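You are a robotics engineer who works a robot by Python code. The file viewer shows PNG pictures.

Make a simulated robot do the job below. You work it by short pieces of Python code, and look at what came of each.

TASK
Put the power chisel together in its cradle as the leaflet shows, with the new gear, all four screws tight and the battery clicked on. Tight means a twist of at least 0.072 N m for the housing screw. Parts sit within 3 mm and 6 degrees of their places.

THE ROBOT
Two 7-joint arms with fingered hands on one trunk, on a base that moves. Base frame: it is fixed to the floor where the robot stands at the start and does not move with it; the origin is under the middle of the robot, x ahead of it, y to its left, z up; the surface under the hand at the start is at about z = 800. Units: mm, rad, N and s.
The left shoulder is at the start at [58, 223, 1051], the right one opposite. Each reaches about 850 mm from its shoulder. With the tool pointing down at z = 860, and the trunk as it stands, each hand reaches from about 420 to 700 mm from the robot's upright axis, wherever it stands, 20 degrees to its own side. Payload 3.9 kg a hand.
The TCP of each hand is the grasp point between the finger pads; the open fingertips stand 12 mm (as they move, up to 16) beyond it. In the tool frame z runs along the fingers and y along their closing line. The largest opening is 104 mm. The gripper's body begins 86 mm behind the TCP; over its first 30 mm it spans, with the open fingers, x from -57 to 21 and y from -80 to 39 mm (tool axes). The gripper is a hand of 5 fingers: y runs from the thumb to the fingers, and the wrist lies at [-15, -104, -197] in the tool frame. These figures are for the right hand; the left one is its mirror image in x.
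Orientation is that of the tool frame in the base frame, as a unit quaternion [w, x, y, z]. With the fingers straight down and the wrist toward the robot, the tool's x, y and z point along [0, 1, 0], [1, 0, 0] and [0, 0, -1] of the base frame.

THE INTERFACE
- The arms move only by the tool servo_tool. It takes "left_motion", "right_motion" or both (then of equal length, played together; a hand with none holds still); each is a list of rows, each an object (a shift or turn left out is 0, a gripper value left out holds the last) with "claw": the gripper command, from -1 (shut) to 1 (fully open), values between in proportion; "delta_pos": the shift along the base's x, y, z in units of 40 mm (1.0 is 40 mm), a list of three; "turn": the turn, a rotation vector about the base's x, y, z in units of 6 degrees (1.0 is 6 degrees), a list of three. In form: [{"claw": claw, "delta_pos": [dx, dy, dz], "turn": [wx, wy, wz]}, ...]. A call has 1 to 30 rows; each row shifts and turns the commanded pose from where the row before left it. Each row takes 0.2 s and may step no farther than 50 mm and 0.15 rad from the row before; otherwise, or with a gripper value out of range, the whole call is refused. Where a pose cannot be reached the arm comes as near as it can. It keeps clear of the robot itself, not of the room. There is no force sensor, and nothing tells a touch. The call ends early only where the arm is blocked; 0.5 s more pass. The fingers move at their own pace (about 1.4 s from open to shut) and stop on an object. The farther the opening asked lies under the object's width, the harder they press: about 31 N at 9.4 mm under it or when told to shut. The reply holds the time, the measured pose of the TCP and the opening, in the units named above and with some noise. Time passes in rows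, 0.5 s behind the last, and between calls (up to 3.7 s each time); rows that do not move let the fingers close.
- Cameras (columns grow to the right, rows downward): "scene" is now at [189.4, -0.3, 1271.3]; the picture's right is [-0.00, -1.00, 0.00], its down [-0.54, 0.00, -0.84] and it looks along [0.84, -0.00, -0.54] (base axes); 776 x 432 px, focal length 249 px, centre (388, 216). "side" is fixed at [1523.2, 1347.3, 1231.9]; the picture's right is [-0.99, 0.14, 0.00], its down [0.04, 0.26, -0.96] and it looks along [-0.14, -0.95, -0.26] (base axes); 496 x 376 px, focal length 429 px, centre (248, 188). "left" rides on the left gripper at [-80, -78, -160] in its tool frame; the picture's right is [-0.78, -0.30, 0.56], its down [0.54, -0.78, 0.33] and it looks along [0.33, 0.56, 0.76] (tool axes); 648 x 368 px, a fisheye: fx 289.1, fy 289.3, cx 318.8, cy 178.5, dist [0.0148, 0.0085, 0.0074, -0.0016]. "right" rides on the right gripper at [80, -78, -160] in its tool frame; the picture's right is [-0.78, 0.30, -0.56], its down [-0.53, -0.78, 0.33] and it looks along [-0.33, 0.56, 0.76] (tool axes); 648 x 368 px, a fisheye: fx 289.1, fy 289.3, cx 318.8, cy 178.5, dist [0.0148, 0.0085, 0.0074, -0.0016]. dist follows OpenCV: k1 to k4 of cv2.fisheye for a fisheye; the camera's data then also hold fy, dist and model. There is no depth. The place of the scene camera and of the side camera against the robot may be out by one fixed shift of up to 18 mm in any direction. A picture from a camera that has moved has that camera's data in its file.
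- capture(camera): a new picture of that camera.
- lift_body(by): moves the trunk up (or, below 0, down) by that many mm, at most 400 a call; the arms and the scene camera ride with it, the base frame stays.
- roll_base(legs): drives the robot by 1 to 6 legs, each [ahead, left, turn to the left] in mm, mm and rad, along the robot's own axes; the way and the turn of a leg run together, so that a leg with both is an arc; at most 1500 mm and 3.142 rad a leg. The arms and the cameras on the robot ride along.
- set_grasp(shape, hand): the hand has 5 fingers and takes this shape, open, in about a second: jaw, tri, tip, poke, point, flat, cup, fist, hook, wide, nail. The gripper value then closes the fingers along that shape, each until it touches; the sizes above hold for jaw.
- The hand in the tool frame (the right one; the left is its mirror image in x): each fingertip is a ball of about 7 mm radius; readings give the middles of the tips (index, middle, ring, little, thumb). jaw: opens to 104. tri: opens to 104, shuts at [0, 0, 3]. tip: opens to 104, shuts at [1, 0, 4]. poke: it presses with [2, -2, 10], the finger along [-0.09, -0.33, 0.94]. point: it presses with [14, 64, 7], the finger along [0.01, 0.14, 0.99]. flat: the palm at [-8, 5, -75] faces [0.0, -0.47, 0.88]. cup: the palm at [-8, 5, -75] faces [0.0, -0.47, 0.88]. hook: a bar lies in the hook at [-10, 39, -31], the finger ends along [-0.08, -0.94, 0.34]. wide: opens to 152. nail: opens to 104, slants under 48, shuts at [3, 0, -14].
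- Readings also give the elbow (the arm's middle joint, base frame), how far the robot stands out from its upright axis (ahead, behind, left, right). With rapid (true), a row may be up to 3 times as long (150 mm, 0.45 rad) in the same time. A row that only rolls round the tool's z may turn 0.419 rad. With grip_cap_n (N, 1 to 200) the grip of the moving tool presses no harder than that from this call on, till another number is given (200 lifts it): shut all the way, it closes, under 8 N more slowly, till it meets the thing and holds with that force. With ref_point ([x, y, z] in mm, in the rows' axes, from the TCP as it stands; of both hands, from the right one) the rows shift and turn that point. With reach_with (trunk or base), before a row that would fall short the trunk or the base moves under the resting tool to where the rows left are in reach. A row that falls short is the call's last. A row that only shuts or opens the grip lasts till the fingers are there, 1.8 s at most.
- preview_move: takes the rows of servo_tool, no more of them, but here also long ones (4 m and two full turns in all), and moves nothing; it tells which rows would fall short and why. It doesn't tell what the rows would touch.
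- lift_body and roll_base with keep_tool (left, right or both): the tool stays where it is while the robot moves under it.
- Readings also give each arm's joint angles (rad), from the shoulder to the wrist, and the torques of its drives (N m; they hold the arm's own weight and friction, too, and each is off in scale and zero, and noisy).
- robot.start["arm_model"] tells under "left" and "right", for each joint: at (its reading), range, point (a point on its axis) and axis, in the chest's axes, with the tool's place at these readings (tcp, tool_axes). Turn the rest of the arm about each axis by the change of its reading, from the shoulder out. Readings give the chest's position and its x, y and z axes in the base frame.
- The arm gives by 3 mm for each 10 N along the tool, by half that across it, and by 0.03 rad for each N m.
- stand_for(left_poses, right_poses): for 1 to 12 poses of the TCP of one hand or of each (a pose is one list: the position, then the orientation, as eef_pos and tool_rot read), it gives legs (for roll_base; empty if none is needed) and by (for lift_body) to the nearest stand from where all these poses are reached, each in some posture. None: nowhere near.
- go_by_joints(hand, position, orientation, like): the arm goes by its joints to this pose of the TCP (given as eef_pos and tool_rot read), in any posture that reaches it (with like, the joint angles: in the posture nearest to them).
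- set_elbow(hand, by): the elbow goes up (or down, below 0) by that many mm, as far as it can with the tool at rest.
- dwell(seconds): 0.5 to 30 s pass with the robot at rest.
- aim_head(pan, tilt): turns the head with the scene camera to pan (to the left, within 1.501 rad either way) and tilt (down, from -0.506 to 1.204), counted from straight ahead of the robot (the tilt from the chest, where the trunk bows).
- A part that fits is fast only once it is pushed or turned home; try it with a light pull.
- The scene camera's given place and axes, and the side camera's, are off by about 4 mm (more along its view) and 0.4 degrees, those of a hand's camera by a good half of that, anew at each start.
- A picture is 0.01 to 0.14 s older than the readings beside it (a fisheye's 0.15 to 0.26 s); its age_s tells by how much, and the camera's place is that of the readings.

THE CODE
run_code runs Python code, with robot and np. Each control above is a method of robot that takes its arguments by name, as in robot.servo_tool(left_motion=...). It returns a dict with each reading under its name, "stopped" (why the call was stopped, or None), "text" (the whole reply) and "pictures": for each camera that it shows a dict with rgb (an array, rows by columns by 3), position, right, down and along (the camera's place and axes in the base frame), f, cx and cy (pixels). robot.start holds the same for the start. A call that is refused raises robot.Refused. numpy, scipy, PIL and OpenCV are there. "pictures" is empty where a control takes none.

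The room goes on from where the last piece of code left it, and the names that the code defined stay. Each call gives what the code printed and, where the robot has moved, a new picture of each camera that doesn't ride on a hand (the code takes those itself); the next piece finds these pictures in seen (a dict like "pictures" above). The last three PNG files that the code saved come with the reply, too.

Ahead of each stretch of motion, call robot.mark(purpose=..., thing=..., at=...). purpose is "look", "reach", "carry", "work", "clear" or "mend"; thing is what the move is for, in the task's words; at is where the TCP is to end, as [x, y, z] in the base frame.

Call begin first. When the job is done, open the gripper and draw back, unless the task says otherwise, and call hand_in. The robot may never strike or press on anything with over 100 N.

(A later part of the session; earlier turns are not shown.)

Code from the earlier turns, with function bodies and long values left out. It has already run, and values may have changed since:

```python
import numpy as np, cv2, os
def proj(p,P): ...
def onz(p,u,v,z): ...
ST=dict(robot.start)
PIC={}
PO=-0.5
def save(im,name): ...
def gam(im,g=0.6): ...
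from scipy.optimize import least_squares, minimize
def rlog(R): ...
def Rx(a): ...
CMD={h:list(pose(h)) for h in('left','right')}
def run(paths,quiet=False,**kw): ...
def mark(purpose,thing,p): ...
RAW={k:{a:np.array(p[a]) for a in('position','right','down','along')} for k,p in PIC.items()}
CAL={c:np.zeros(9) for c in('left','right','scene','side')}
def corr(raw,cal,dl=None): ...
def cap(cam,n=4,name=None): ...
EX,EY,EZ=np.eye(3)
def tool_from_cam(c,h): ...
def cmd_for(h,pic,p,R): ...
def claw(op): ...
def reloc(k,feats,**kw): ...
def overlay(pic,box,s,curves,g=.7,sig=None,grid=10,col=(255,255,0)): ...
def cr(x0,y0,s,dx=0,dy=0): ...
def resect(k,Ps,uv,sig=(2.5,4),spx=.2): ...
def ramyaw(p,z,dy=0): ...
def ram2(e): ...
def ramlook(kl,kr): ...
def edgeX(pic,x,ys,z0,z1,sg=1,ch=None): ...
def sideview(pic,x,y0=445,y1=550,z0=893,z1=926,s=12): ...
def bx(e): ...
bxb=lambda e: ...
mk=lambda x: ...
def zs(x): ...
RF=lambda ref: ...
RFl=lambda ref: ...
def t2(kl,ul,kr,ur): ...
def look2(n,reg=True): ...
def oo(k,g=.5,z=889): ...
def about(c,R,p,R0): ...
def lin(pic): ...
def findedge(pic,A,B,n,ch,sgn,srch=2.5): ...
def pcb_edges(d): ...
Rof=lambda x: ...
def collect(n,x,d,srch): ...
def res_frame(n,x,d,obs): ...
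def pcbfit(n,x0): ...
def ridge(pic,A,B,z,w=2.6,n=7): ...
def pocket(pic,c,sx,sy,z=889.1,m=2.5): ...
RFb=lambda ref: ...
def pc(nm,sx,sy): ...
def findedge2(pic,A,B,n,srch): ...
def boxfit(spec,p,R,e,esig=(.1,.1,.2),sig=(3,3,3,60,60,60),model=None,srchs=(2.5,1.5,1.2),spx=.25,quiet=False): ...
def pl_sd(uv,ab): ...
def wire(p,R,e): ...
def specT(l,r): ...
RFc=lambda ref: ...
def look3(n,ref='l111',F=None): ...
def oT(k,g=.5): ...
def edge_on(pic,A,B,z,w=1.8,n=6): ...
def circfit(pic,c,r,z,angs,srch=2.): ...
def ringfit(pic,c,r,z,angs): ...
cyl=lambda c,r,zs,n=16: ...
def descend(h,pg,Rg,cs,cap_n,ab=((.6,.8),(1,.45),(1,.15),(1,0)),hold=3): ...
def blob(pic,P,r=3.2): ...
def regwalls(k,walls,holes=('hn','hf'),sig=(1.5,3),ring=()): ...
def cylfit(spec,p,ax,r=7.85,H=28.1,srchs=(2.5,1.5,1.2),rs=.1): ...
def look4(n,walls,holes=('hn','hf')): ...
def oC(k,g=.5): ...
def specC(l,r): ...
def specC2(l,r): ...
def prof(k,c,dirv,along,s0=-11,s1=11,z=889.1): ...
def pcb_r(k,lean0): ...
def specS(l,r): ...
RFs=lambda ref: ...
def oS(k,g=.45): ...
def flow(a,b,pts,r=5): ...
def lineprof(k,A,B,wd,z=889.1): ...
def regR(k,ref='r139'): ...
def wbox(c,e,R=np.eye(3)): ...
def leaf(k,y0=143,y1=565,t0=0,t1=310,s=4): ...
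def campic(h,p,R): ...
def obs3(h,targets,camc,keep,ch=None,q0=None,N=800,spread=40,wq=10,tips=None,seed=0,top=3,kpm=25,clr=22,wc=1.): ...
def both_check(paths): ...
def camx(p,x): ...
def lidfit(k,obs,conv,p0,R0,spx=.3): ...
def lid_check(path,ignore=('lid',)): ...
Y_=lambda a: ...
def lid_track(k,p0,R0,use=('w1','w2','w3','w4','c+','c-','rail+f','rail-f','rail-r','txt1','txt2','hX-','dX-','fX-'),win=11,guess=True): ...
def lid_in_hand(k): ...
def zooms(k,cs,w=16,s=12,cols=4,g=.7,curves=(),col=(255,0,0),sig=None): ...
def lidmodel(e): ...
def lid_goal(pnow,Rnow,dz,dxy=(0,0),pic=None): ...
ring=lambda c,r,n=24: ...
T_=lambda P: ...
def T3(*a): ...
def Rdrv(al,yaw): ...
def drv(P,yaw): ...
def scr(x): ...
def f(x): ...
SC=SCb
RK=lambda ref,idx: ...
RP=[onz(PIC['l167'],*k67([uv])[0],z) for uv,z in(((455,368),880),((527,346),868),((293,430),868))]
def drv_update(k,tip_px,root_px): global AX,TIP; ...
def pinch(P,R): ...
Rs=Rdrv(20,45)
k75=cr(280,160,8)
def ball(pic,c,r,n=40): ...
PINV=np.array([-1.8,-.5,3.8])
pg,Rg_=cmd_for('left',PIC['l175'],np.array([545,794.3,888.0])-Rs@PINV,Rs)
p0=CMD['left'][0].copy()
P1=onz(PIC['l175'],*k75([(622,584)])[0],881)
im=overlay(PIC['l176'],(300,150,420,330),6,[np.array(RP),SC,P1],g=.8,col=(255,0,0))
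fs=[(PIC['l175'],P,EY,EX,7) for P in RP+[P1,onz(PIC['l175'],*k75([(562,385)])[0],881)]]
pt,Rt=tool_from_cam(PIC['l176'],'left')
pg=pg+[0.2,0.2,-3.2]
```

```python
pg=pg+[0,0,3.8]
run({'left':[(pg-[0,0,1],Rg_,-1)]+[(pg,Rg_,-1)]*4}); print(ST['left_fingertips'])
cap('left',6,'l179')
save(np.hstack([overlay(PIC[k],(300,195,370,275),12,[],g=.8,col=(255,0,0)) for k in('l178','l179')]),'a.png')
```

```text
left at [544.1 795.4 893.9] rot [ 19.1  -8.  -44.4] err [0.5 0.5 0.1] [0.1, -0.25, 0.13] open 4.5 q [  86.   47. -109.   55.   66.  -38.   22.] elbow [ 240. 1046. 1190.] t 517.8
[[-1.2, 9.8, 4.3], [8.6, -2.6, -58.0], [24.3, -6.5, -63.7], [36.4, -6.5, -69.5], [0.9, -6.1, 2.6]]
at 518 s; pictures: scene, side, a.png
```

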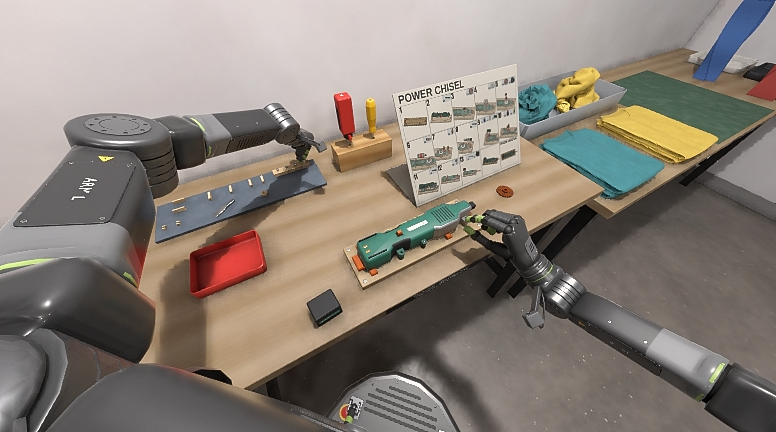

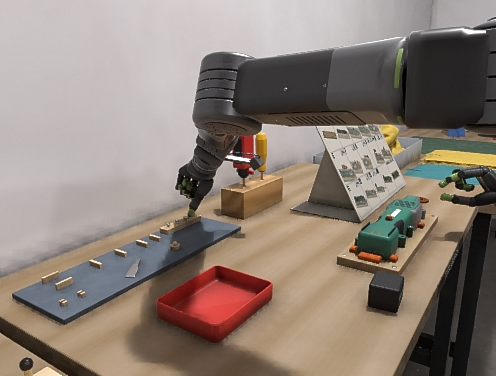

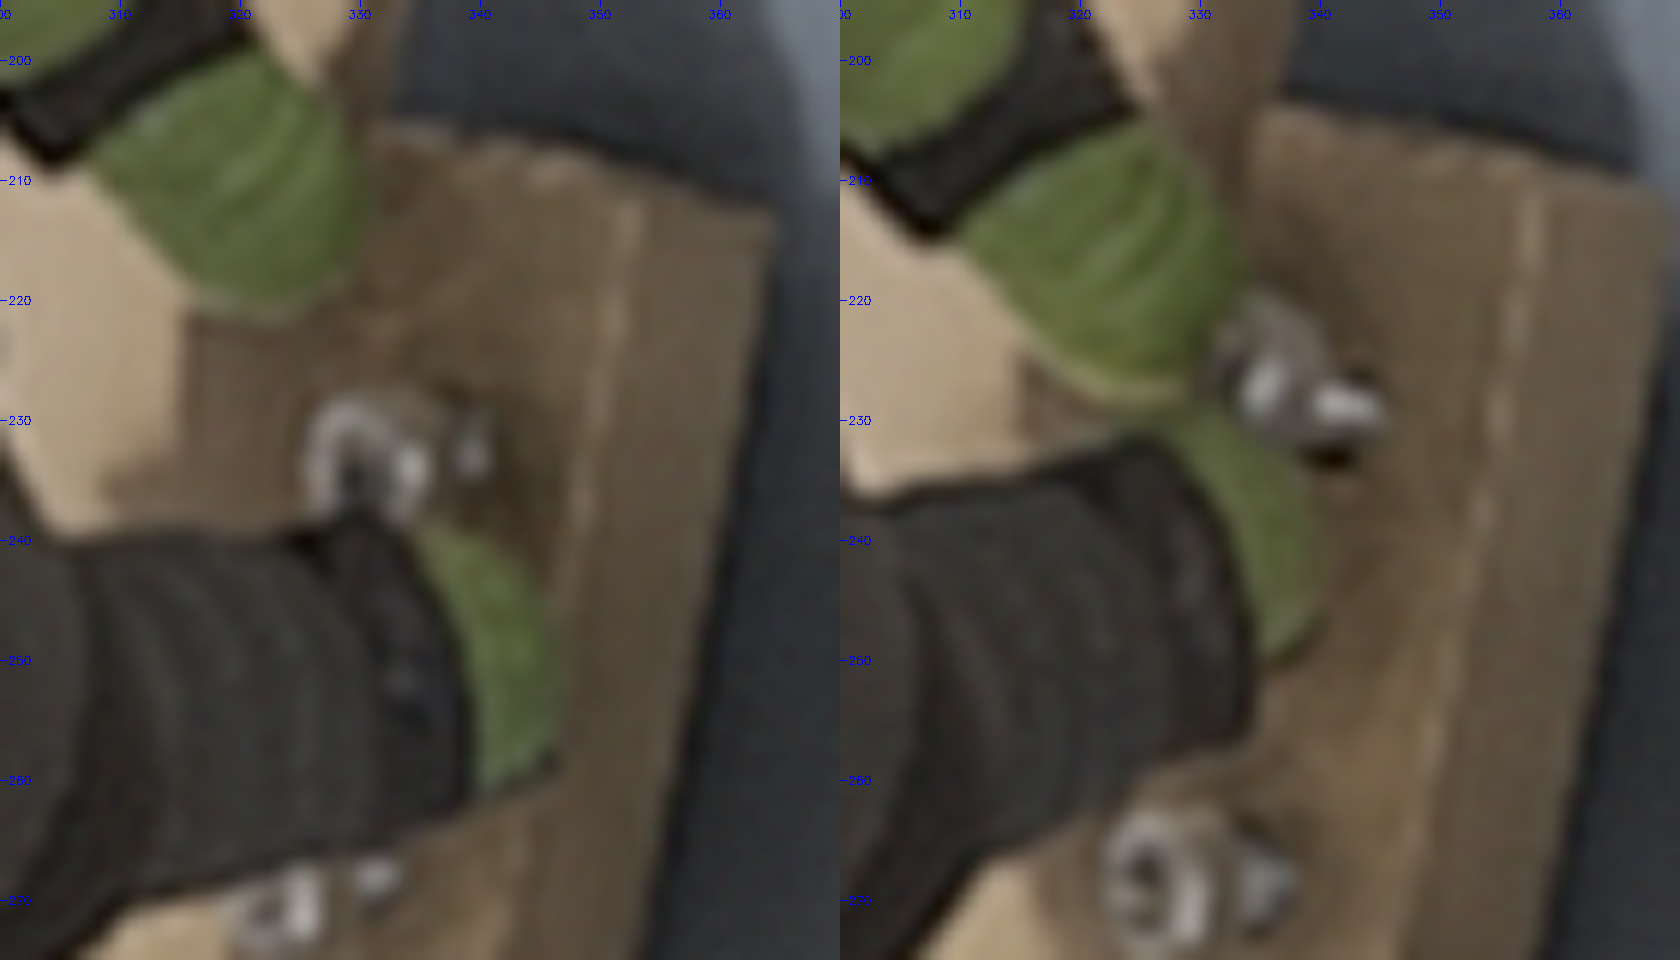

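```python
ks=[k for k in PIC if k[0]=='l' and int(k[1:].rstrip('abcdefg') or 0)<100]
ims=[]
for k in ks:
    im=gam(cv2.resize(PIC[k]['rgb'][130:330,230:430],(150,150),interpolation=cv2.INTER_AREA),.8); cv2.putText(im,k,(2,12),0,.45,(255,0,0),1); ims.append(im)
while len(ims)%12: ims.append(np.zeros_like(ims[0]))
save(np.vstack([np.hstack(ims[i:i+12]) for i in range(0,len(ims),12)]),'a.png')
```

```text
at 518 s; pictures: a.png
```

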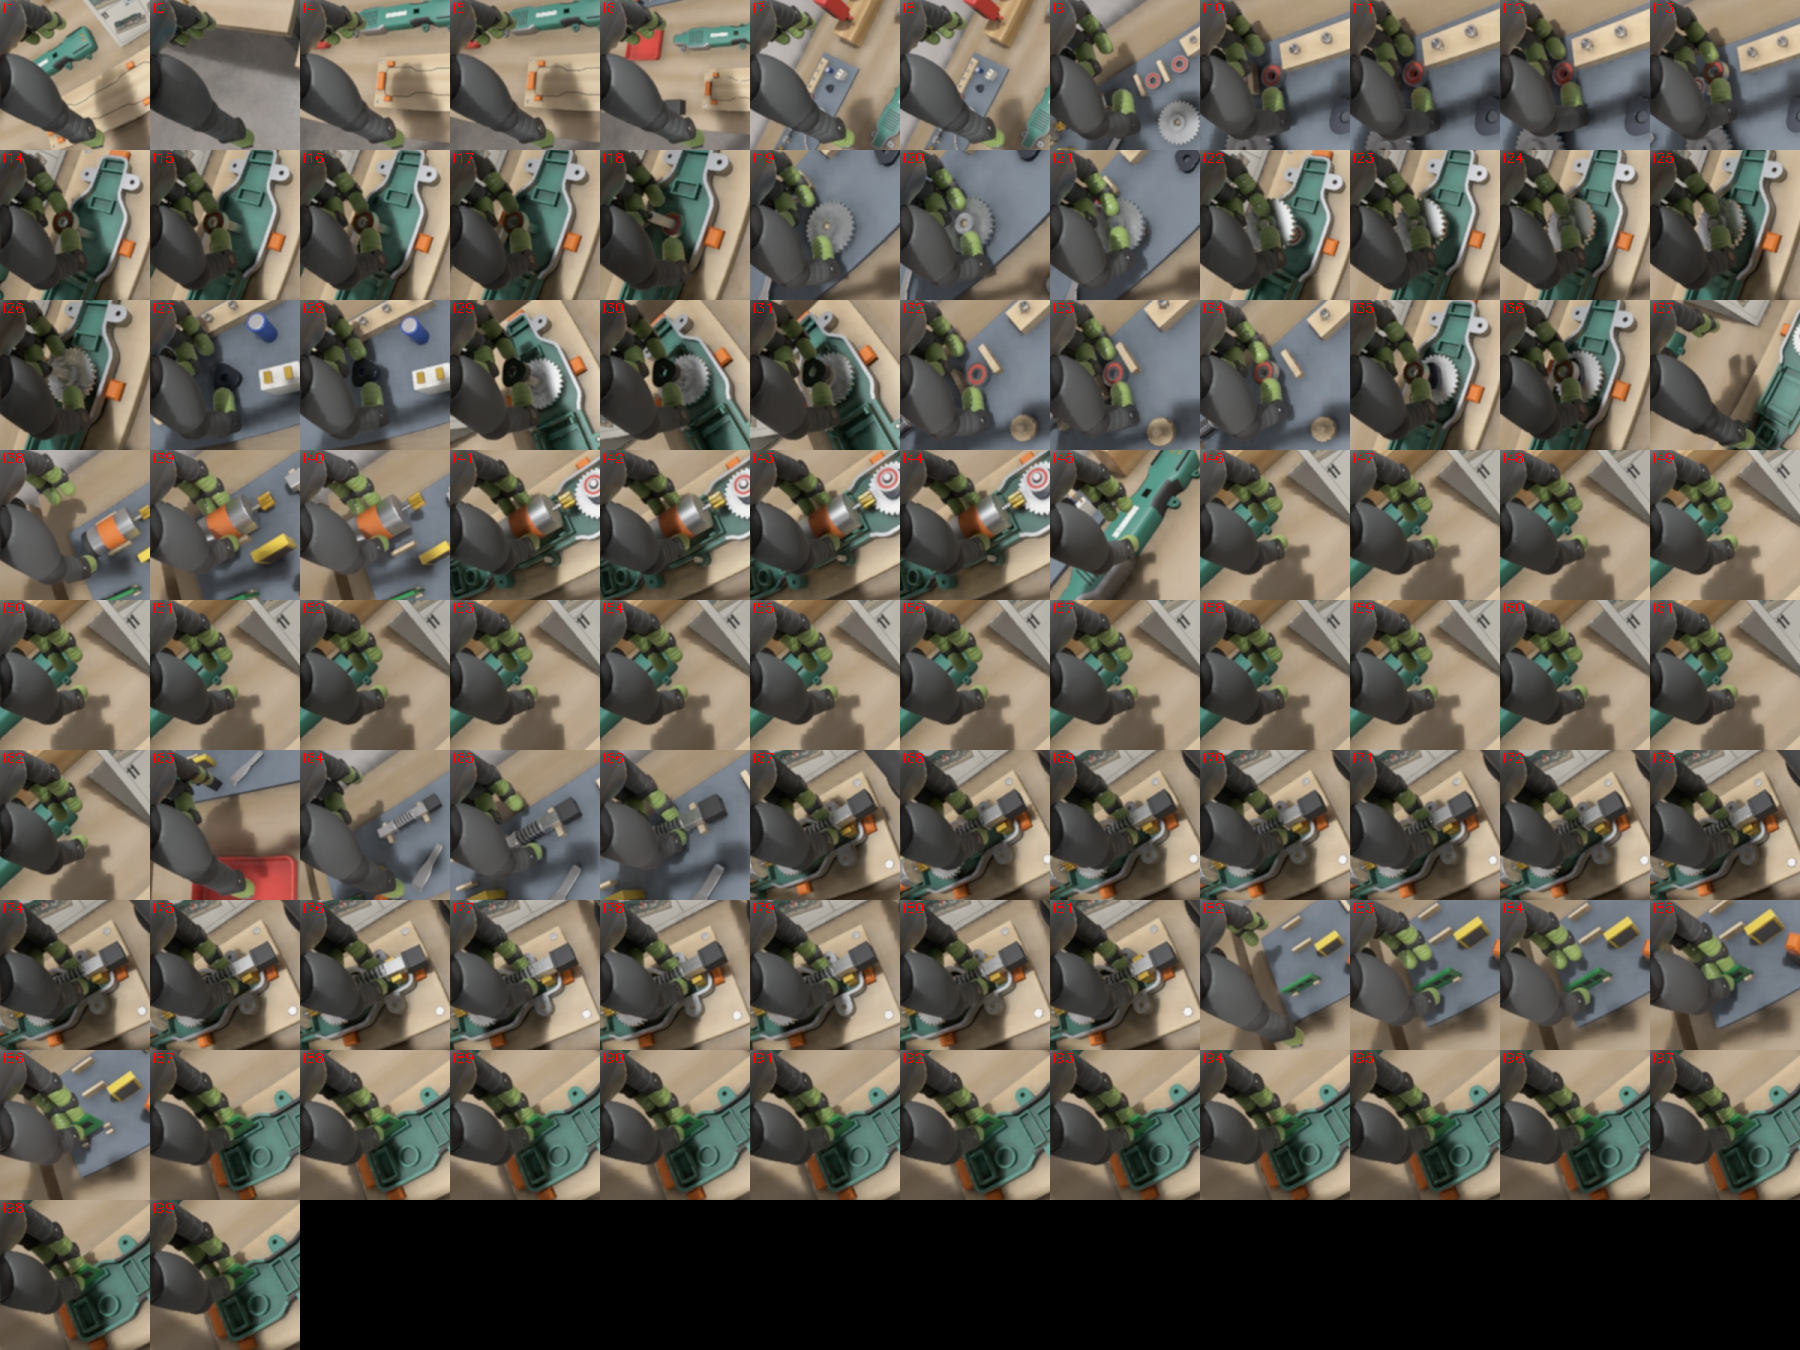

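```python
print([k for k in PIC if k[0]=='r'][:50])
save(np.hstack([overlay(PIC[k],(260,160,380,310),5,[],g=.7) for k in('l20','l21','l15')]),'a.png')
ks=[k for k in PIC if k[0]=='r' and 5<int(k[1:].rstrip('abcdefg') or 0)<45][::3][:12]
ims=[]
for k in ks:
    im=gam(PIC[k]['rgb'].copy(),.8); cv2.putText(im,k,(5,20),0,.7,(255,0,0),2); ims.append(im)
while len(ims)%3: ims.append(np.zeros_like(ims[0]))
save(np.vstack([np.hstack(ims[i:i+3]) for i in range(0,len(ims),3)]),'b.png')
```

```text
['r1', 'r0', 'r2', 'r3', 'r4', 'r5', 'r6', 'r7', 'r7b', 'r8', 'r9', 'r10', 'r11', 'r12', 'r13', 'r14', 'r15', 'r16', 'r17', 'r18', 'r19', 'r20', 'r21', 'r22', 'r23', 'r24', 'r25', 'r26', 'r27', 'r28', 'r29', 'r30', 'r31', 'r32', 'r33', 'r34', 'r35', 'r36', 'r37', 'r38', 'r39', 'r40', 'r41', 'r42', 'r43', 'r44', 'r45', 'r46', 'r47', 'r48']
at 518 s; pictures: a.png, b.png
```

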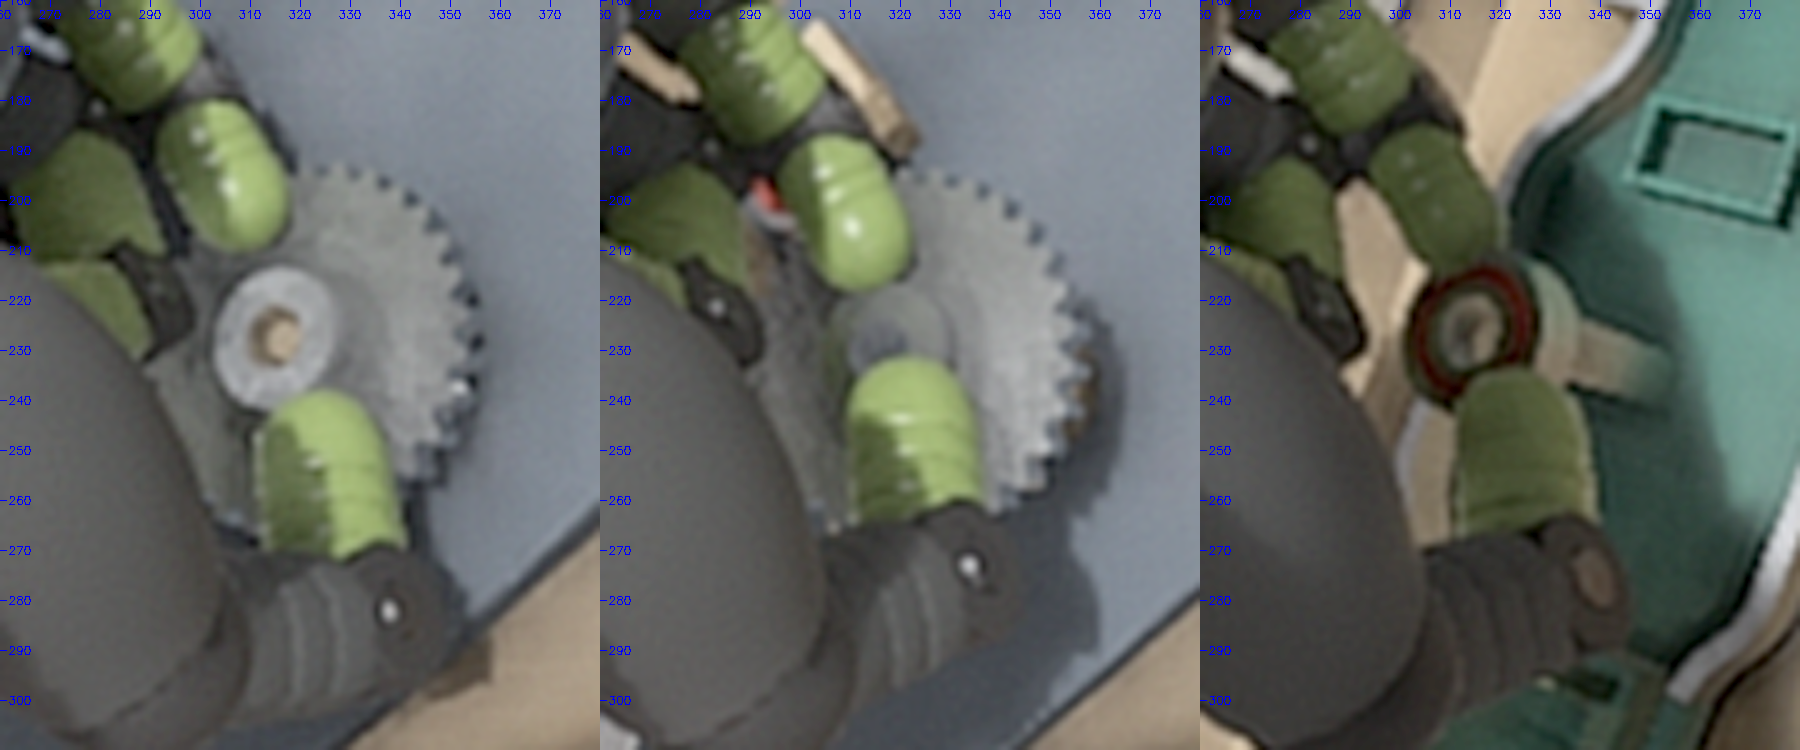

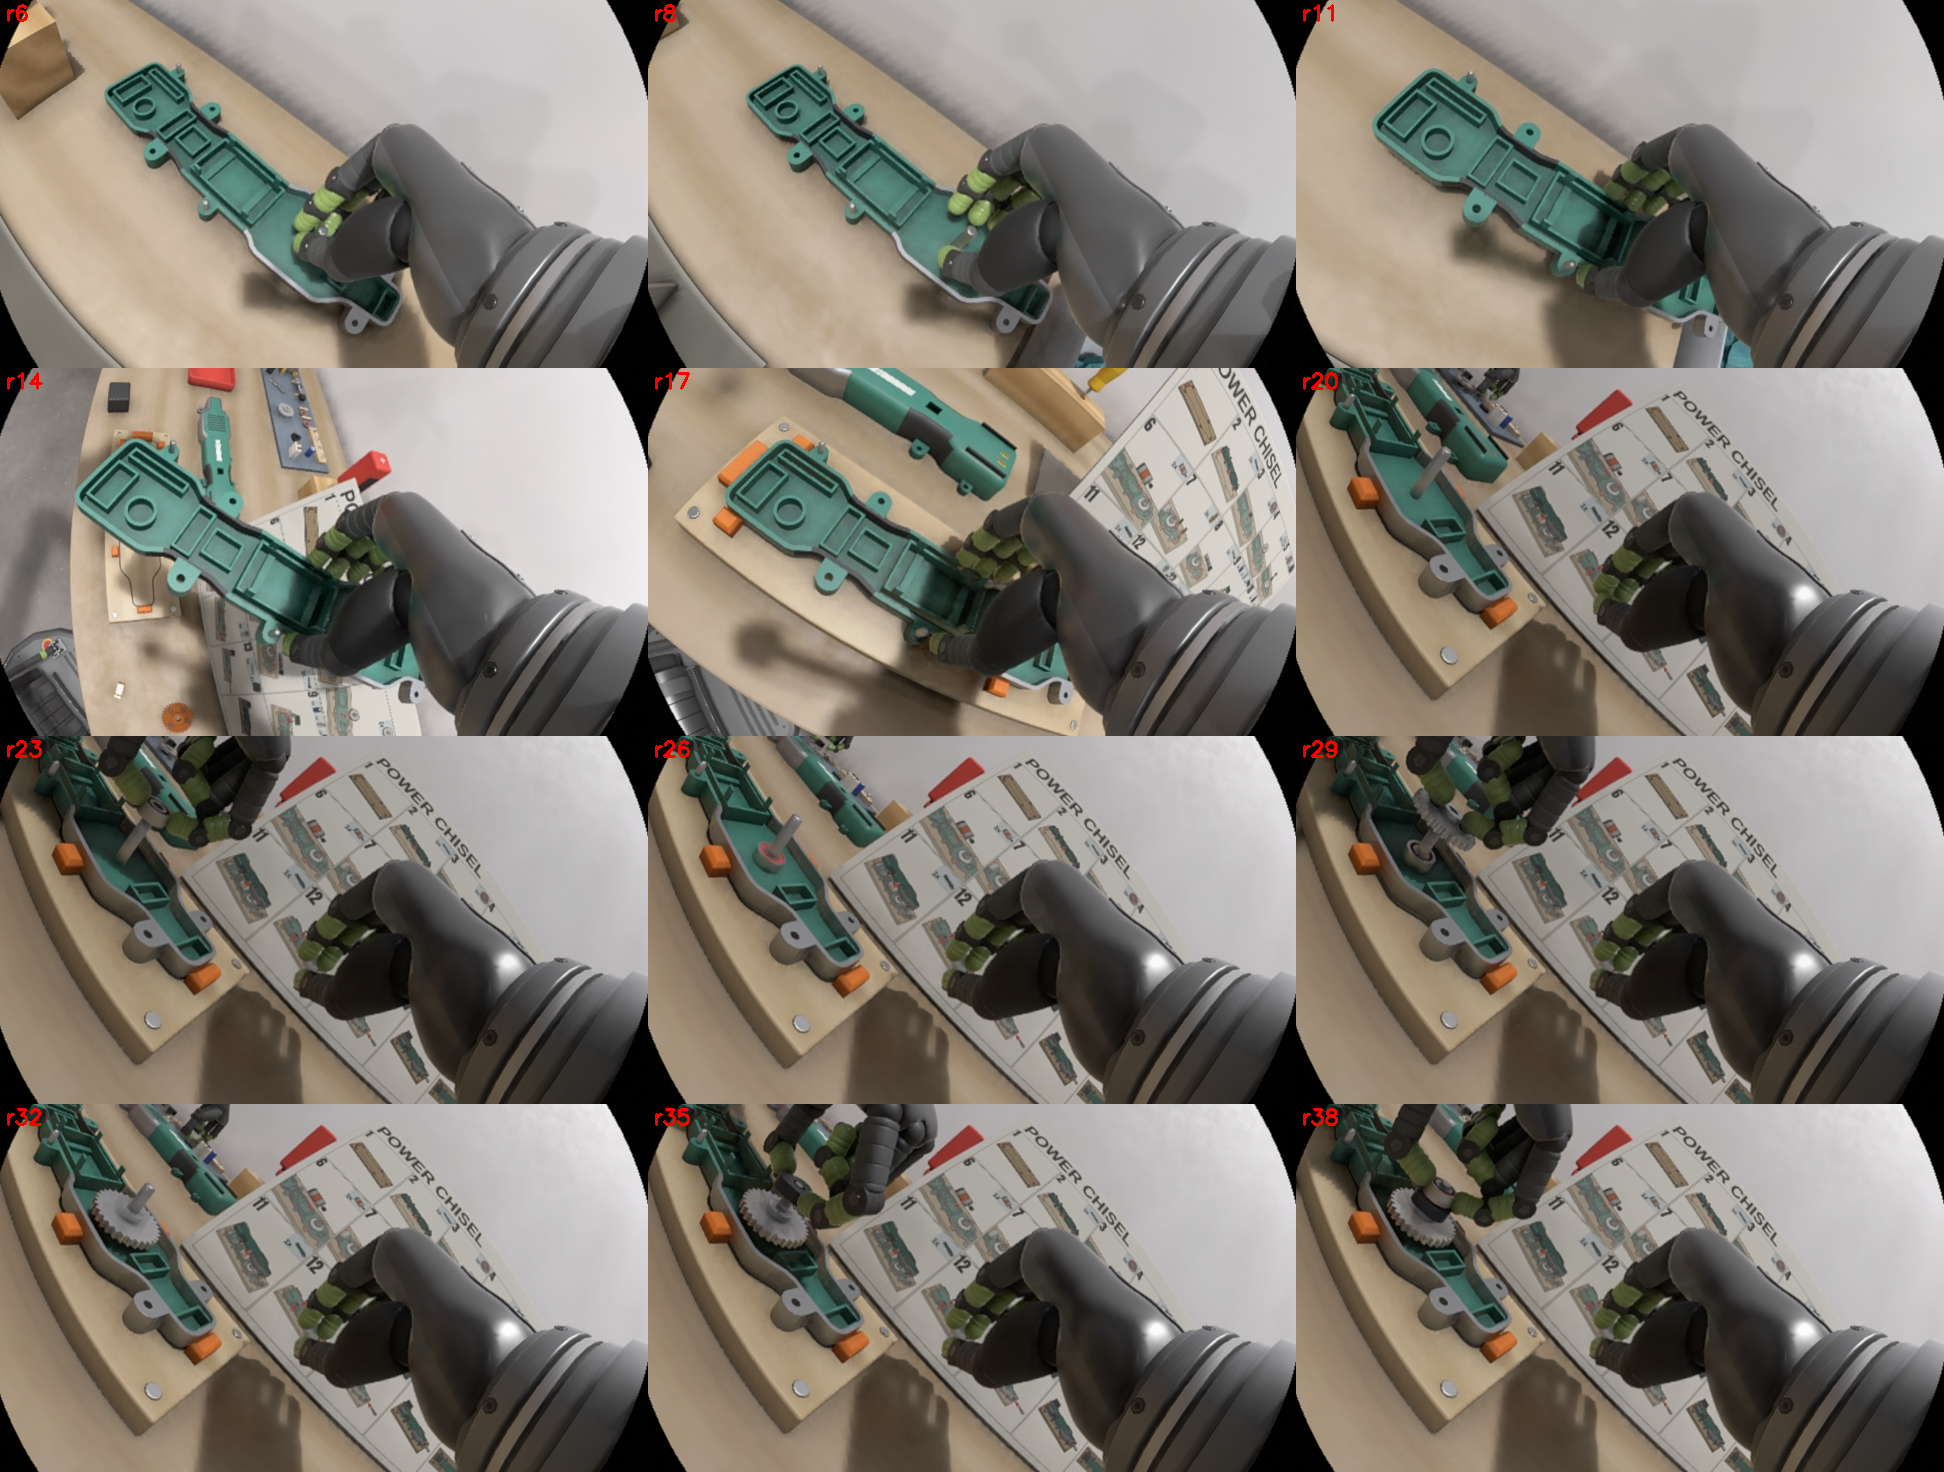

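```python
def hp8(k):
    g=cv2.cvtColor(PIC[k]['rgb'],cv2.COLOR_RGB2GRAY).astype(np.float32); g=cv2.GaussianBlur(g,(0,0),.7); m=cv2.GaussianBlur(g,(0,0),4); s=np.sqrt(cv2.GaussianBlur((g-m)**2,(0,0),5))+5; return np.clip(128+45*(g-m)/s,0,255).astype(np.uint8)
def klt(ref,k,Ps,sig=(2.5,2.5),win=13,quiet=False):
    a,b=hp8(ref),hp8(k); Ps=np.array(Ps,float); src=proj(PIC[ref],Ps).astype(np.float32); p=dict(PIC[k]); q=p; sg=np.r_[np.ones(3)*sig[0],np.ones(3)*sig[1]]
    for it in range(2):
        g=proj(q,Ps).astype(np.float32)
        u,st_,er=cv2.calcOpticalFlowPyrLK(a,b,src[:,None]+PO,g[:,None].copy()+PO,winSize=(win,win),maxLevel=1-it,flags=cv2.OPTFLOW_USE_INITIAL_FLOW); u=u[:,0]-PO
        ok=(st_[:,0]>0)&(er[:,0]<18)&(np.linalg.norm(u-g,axis=1)<(7,1.2)[it])
        o=least_squares(lambda x:np.r_[((proj(camx(p,x),Ps[ok])-u[ok])/.2).ravel(),x/sg],np.zeros(6),loss='cauchy'); q=camx(p,o.x)
    PIC[k].update({a_:q[a_] for a_ in('position','right','down','along')}); RAW.pop(k,None)
    if not quiet: print('klt',k,ok.sum(),'of',len(Ps),'med',np.median(np.abs(o.fun[:-6])*.2).round(2),o.x.round(1),'sd',np.sqrt(np.diag(np.linalg.inv(o.jac.T@o.jac)))[:3].round(2))
save(overlay(PIC['l177'],(0,0,648,368),2.5,[],g=.8,grid=50),'a.png')
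```

```text
at 518 s; pictures: a.png
```

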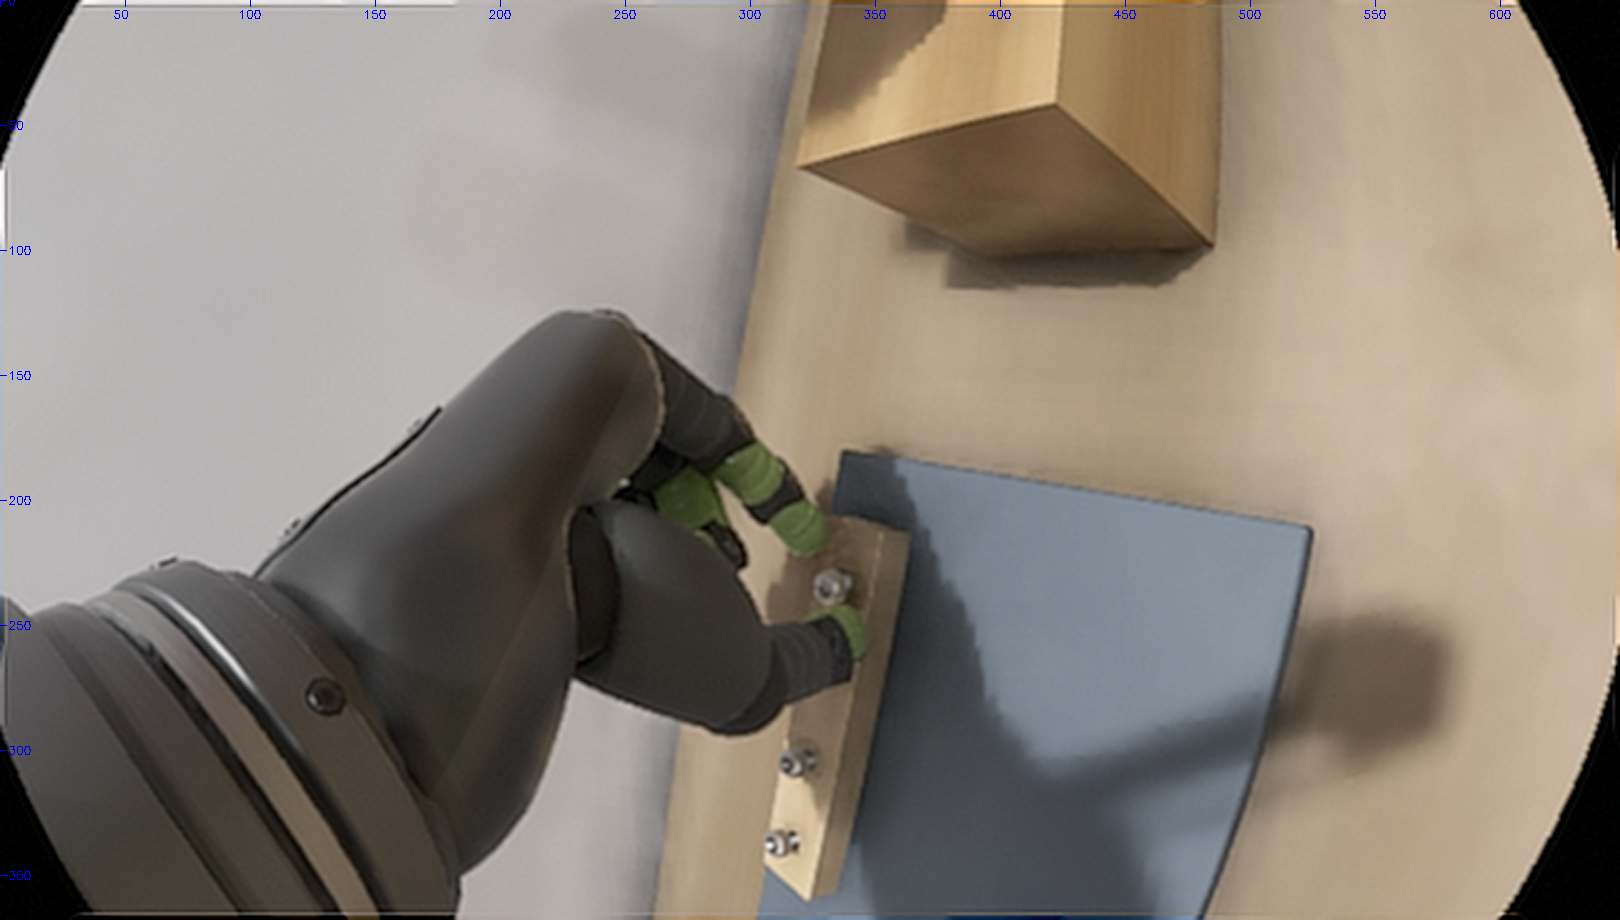

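```python
kk=cr(0,0,2.5)
resect('l177',[RP[0],RP[2],SC[2],SC[3]],cr(300,195,12)([(628,207)])+kk([(843,450),(790,762),(776,843)]),sig=(1.5,2.5),spx=.5)
RF_=[onz(PIC['l177'],*uv,z) for uv,z in zip(kk([(798,165),(1057,102),(1215,243),(1311,528),(843,450),(808,900),(765,862),(908,533),(946,287)]),(928.7,928.7,860,868,868,881,881,868,860))]+[SC[2],SC[3]]
print(np.round(RF_,1))
for k in('l175','l176','l177','l178','l179'):
    if k!='l177': PIC[k].update(corr(PIC[k]['raw'],CAL['left'])); klt('l177',k,RF_)
    pt,Rt=tool_from_cam(PIC[k],'left'); print(k,pt,pt+Rt@PINV,np.degrees(rlog(Rt@Rs.T)))
```

```text
resect [-1.1  0.2  2.1  1.9 -0.2 -0.3] [[1.1, -0.4], [-0.0, 0.2], [-0.2, 0.4], [-0.5, -0.1]]
[[532.6 695.6 928.7]
 [462.  697.3 928.7]
 [461.9 696.9 860. ]
 [430.3 757.4 868. ]
 [570.9 759.3 868. ]
 [532.9 894.6 881. ]
 [556.  894.8 881. ]
 [537.  778.8 868. ]
 [545.9 705.5 860. ]
 [544.9 850.2 888.7]
 [544.4 878.  888.7]]
klt l175 10 of 11 med 0.12 [-0.2  0.5  1.2  1.5 -1.3 -1.6] sd [0.3 0.3 0.2]
l175 [545.2 793.7 913.9] [544.6 793.8 909.7] [ 0.1 -0.1 -0.1]
klt l176 10 of 11 med 0.07 [-0.2  1.2  1.4 -2.1 -1.4 -1.9] sd [0.2 0.3 0.2]
l176 [545.5 793.7 895.7] [544.9 793.8 891.5] [ 0.2 -0.1 -0. ]
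l177 [544.7 793.9 895. ] [544.1 794.  890.8] [ 0.2 -0.   0. ]
klt l178 10 of 11 med 0.09 [-0.8  1.6  2.8  0.4  3.1 -2.8] sd [0.2 0.2 0.2]
l178 [543.4 794.2 896.4] [542.8 794.3 892.3] [0.2 0.1 0.1]
klt l179 6 of 11 med 0.12 [ 1.3 -0.9  2.5  3.2 -1.7 -0.7] sd [0.5 0.7 0.7]
l179 [547.6 795.5 895.6] [547.  795.6 891.4] [ 0.3 -0.2  0.1]
at 518 s; pictures: none, as the robot has not moved
```

```python
Rs2=Rg_@Rx(-3); pb=pg-[.2,.2,.6]+(Rg_-Rs2)@PINV      # command of picture l176
mark('mend','housing screw',pb)
run({'left':[(pg+[0,0,2],Rg_,claw(14)),(pb+[0,0,7],Rs2,claw(18)),(pb+[0,0,8],Rs2,claw(18)),(pb+[0,0,5],Rs2,claw(18)),(pb+[0,0,2.5],Rs2,claw(18)),(pb+[0,0,2.5],Rs2,claw(18))]})
cap('left',6,'l180'); klt('l177','l180',RF_); pt,Rt=tool_from_cam(PIC['l180'],'left'); print(pt+Rt@PINV)
save(overlay(PIC['l180'],(300,195,370,275),14,[SC,pt+Rt@PINV],g=.8,col=(255,0,0)),'a.png')
```

```text
left at [544.  796.5 896. ] rot [ 18.3 -10.4 -45.1] err [0.7 1.6 0.3] [0.54, -0.05, 0.05] open 19.5 q [  86.   49. -109.   58.   61.  -36.   26.] elbow [ 239. 1057. 1189.] t 519.5
klt l180 7 of 11 med 0.12 [ 0.4  0.9  2.9  1.4  0.2 -5.9] sd [0.4 1.1 0.5]
[546.2 795.1 893.3]
at 519 s; pictures: scene, side, a.png
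```

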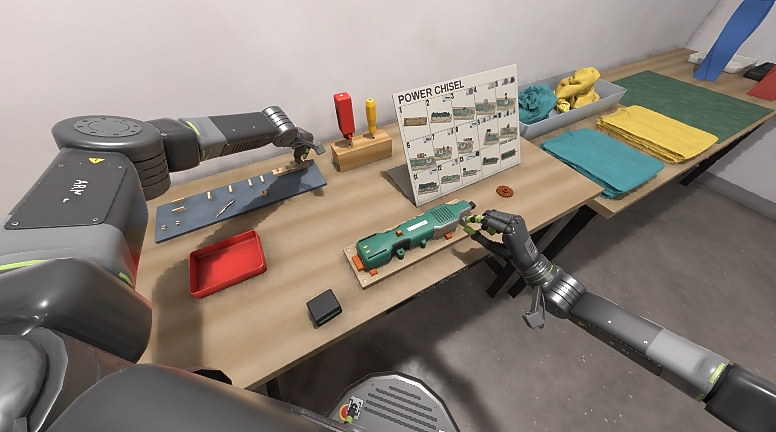

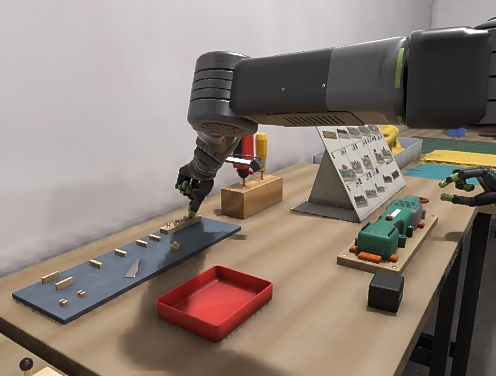

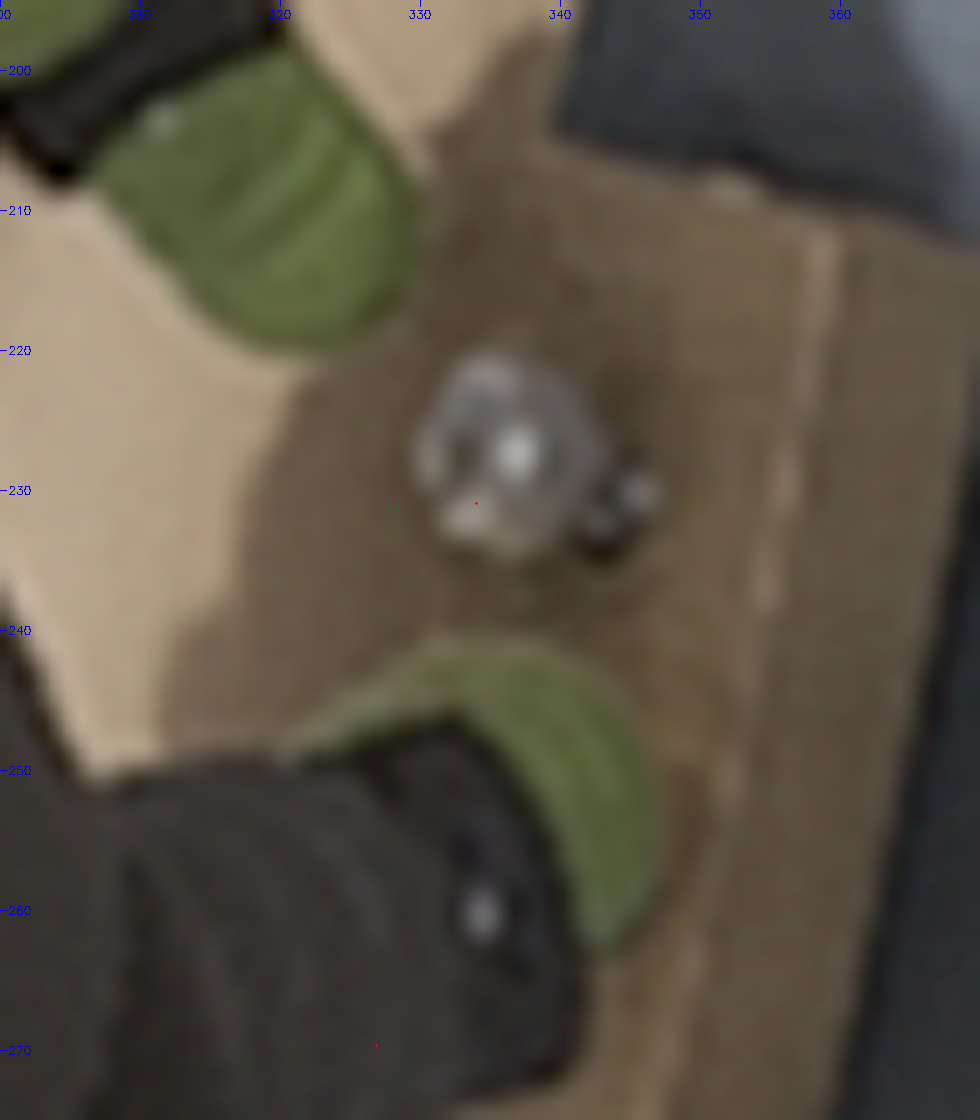

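```python
top=onz(PIC['l180'],333.3,227,888.3); print(top)
lat=np.array([.7071,.7071,0]); d=top-(pt+Rt@PINV); dd=lat*(d@lat)+(d-lat*(d@lat))*.4; dd[2]=-2.9; print(dd)
pc=CMD['left'][0]+dd
run({'left':[(pc+[0,0,1.5],Rs2,claw(17)),(pc,Rs2,claw(16)),(pc,Rs2,claw(16))]})
cap('left',6,'l181'); klt('l177','l181',RF_); pt,Rt=tool_from_cam(PIC['l181'],'left'); print(pt+Rt@PINV,((pt+Rt@PINV)-top)@lat)
save(overlay(PIC['l181'],(300,195,370,275),14,[SC,pt+Rt@PINV],g=.8,col=(255,0,0)),'a.png')
```

```text
[547.8 792.2 888.3]
[ 0.3 -1.5 -2.9]
left at [544.1 793.5 894.3] rot [ 18.2 -10.5 -45.1] err [0.5 0.2 1.5] [0.46, -0.13, 0.03] open 14.9 q [  86.   49. -109.   58.   61.  -36.   26.] elbow [ 242. 1055. 1185.] t 520.6
klt l181 7 of 11 med 0.05 [-0.4 -0.6  0.5  8.7 -7.1 -0.4] sd [0.2 0.5 0.3]
[546.  792.7 891.9] -0.9654467010409798
at 521 s; pictures: scene, side, a.png
```

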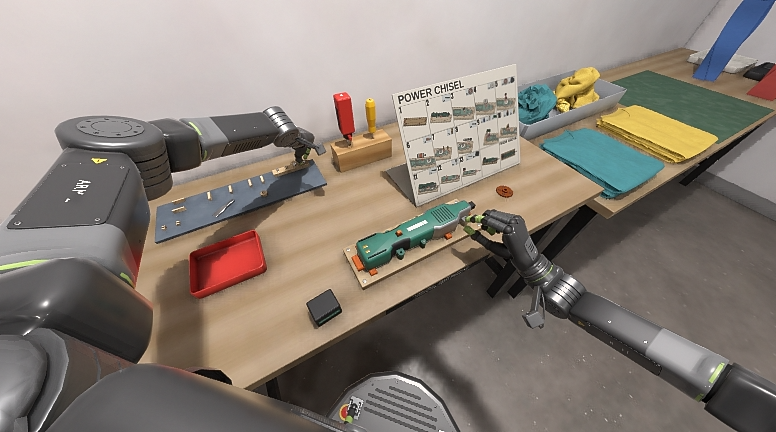

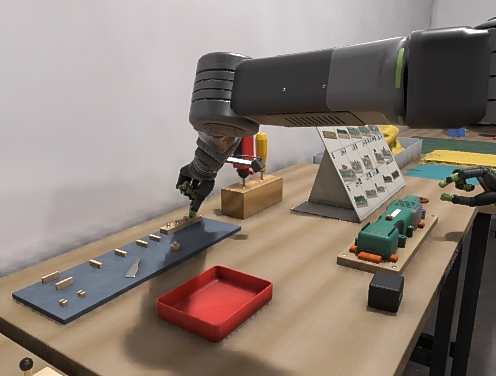

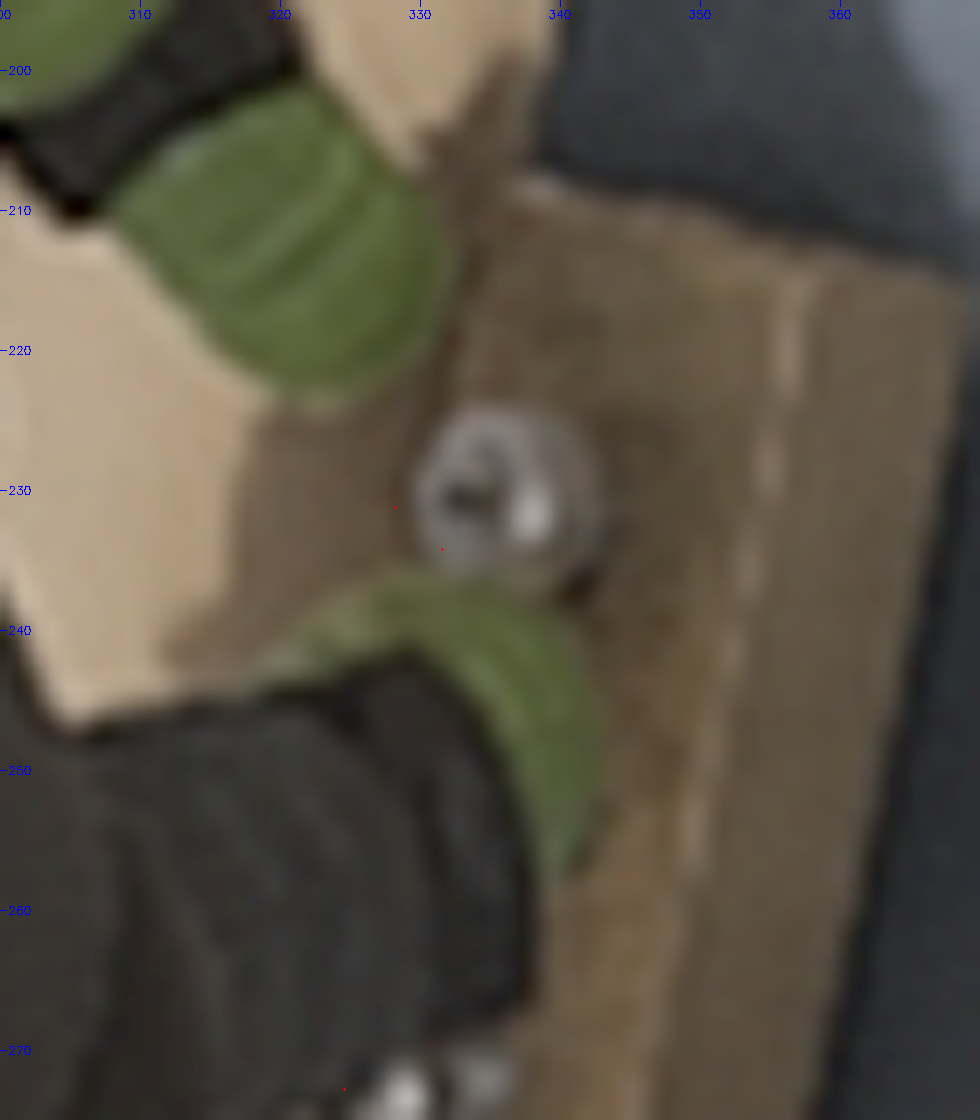

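```python
print(ST['left_fingertips'])
save(np.vstack([np.hstack([overlay(PIC[k],(90,0,300,130),4.4,[],g=.55) for k in kk_]) for kk_ in(('r23','r24'),('r25','r35'),('r38','r39'))]),'a.png')
```

```text
[[-0.1, 14.2, 3.6], [7.8, -3.4, -46.9], [25.0, -7.8, -56.2], [36.2, -8.2, -62.5], [0.4, -13.6, 1.3]]
at 521 s; pictures: a.png
```

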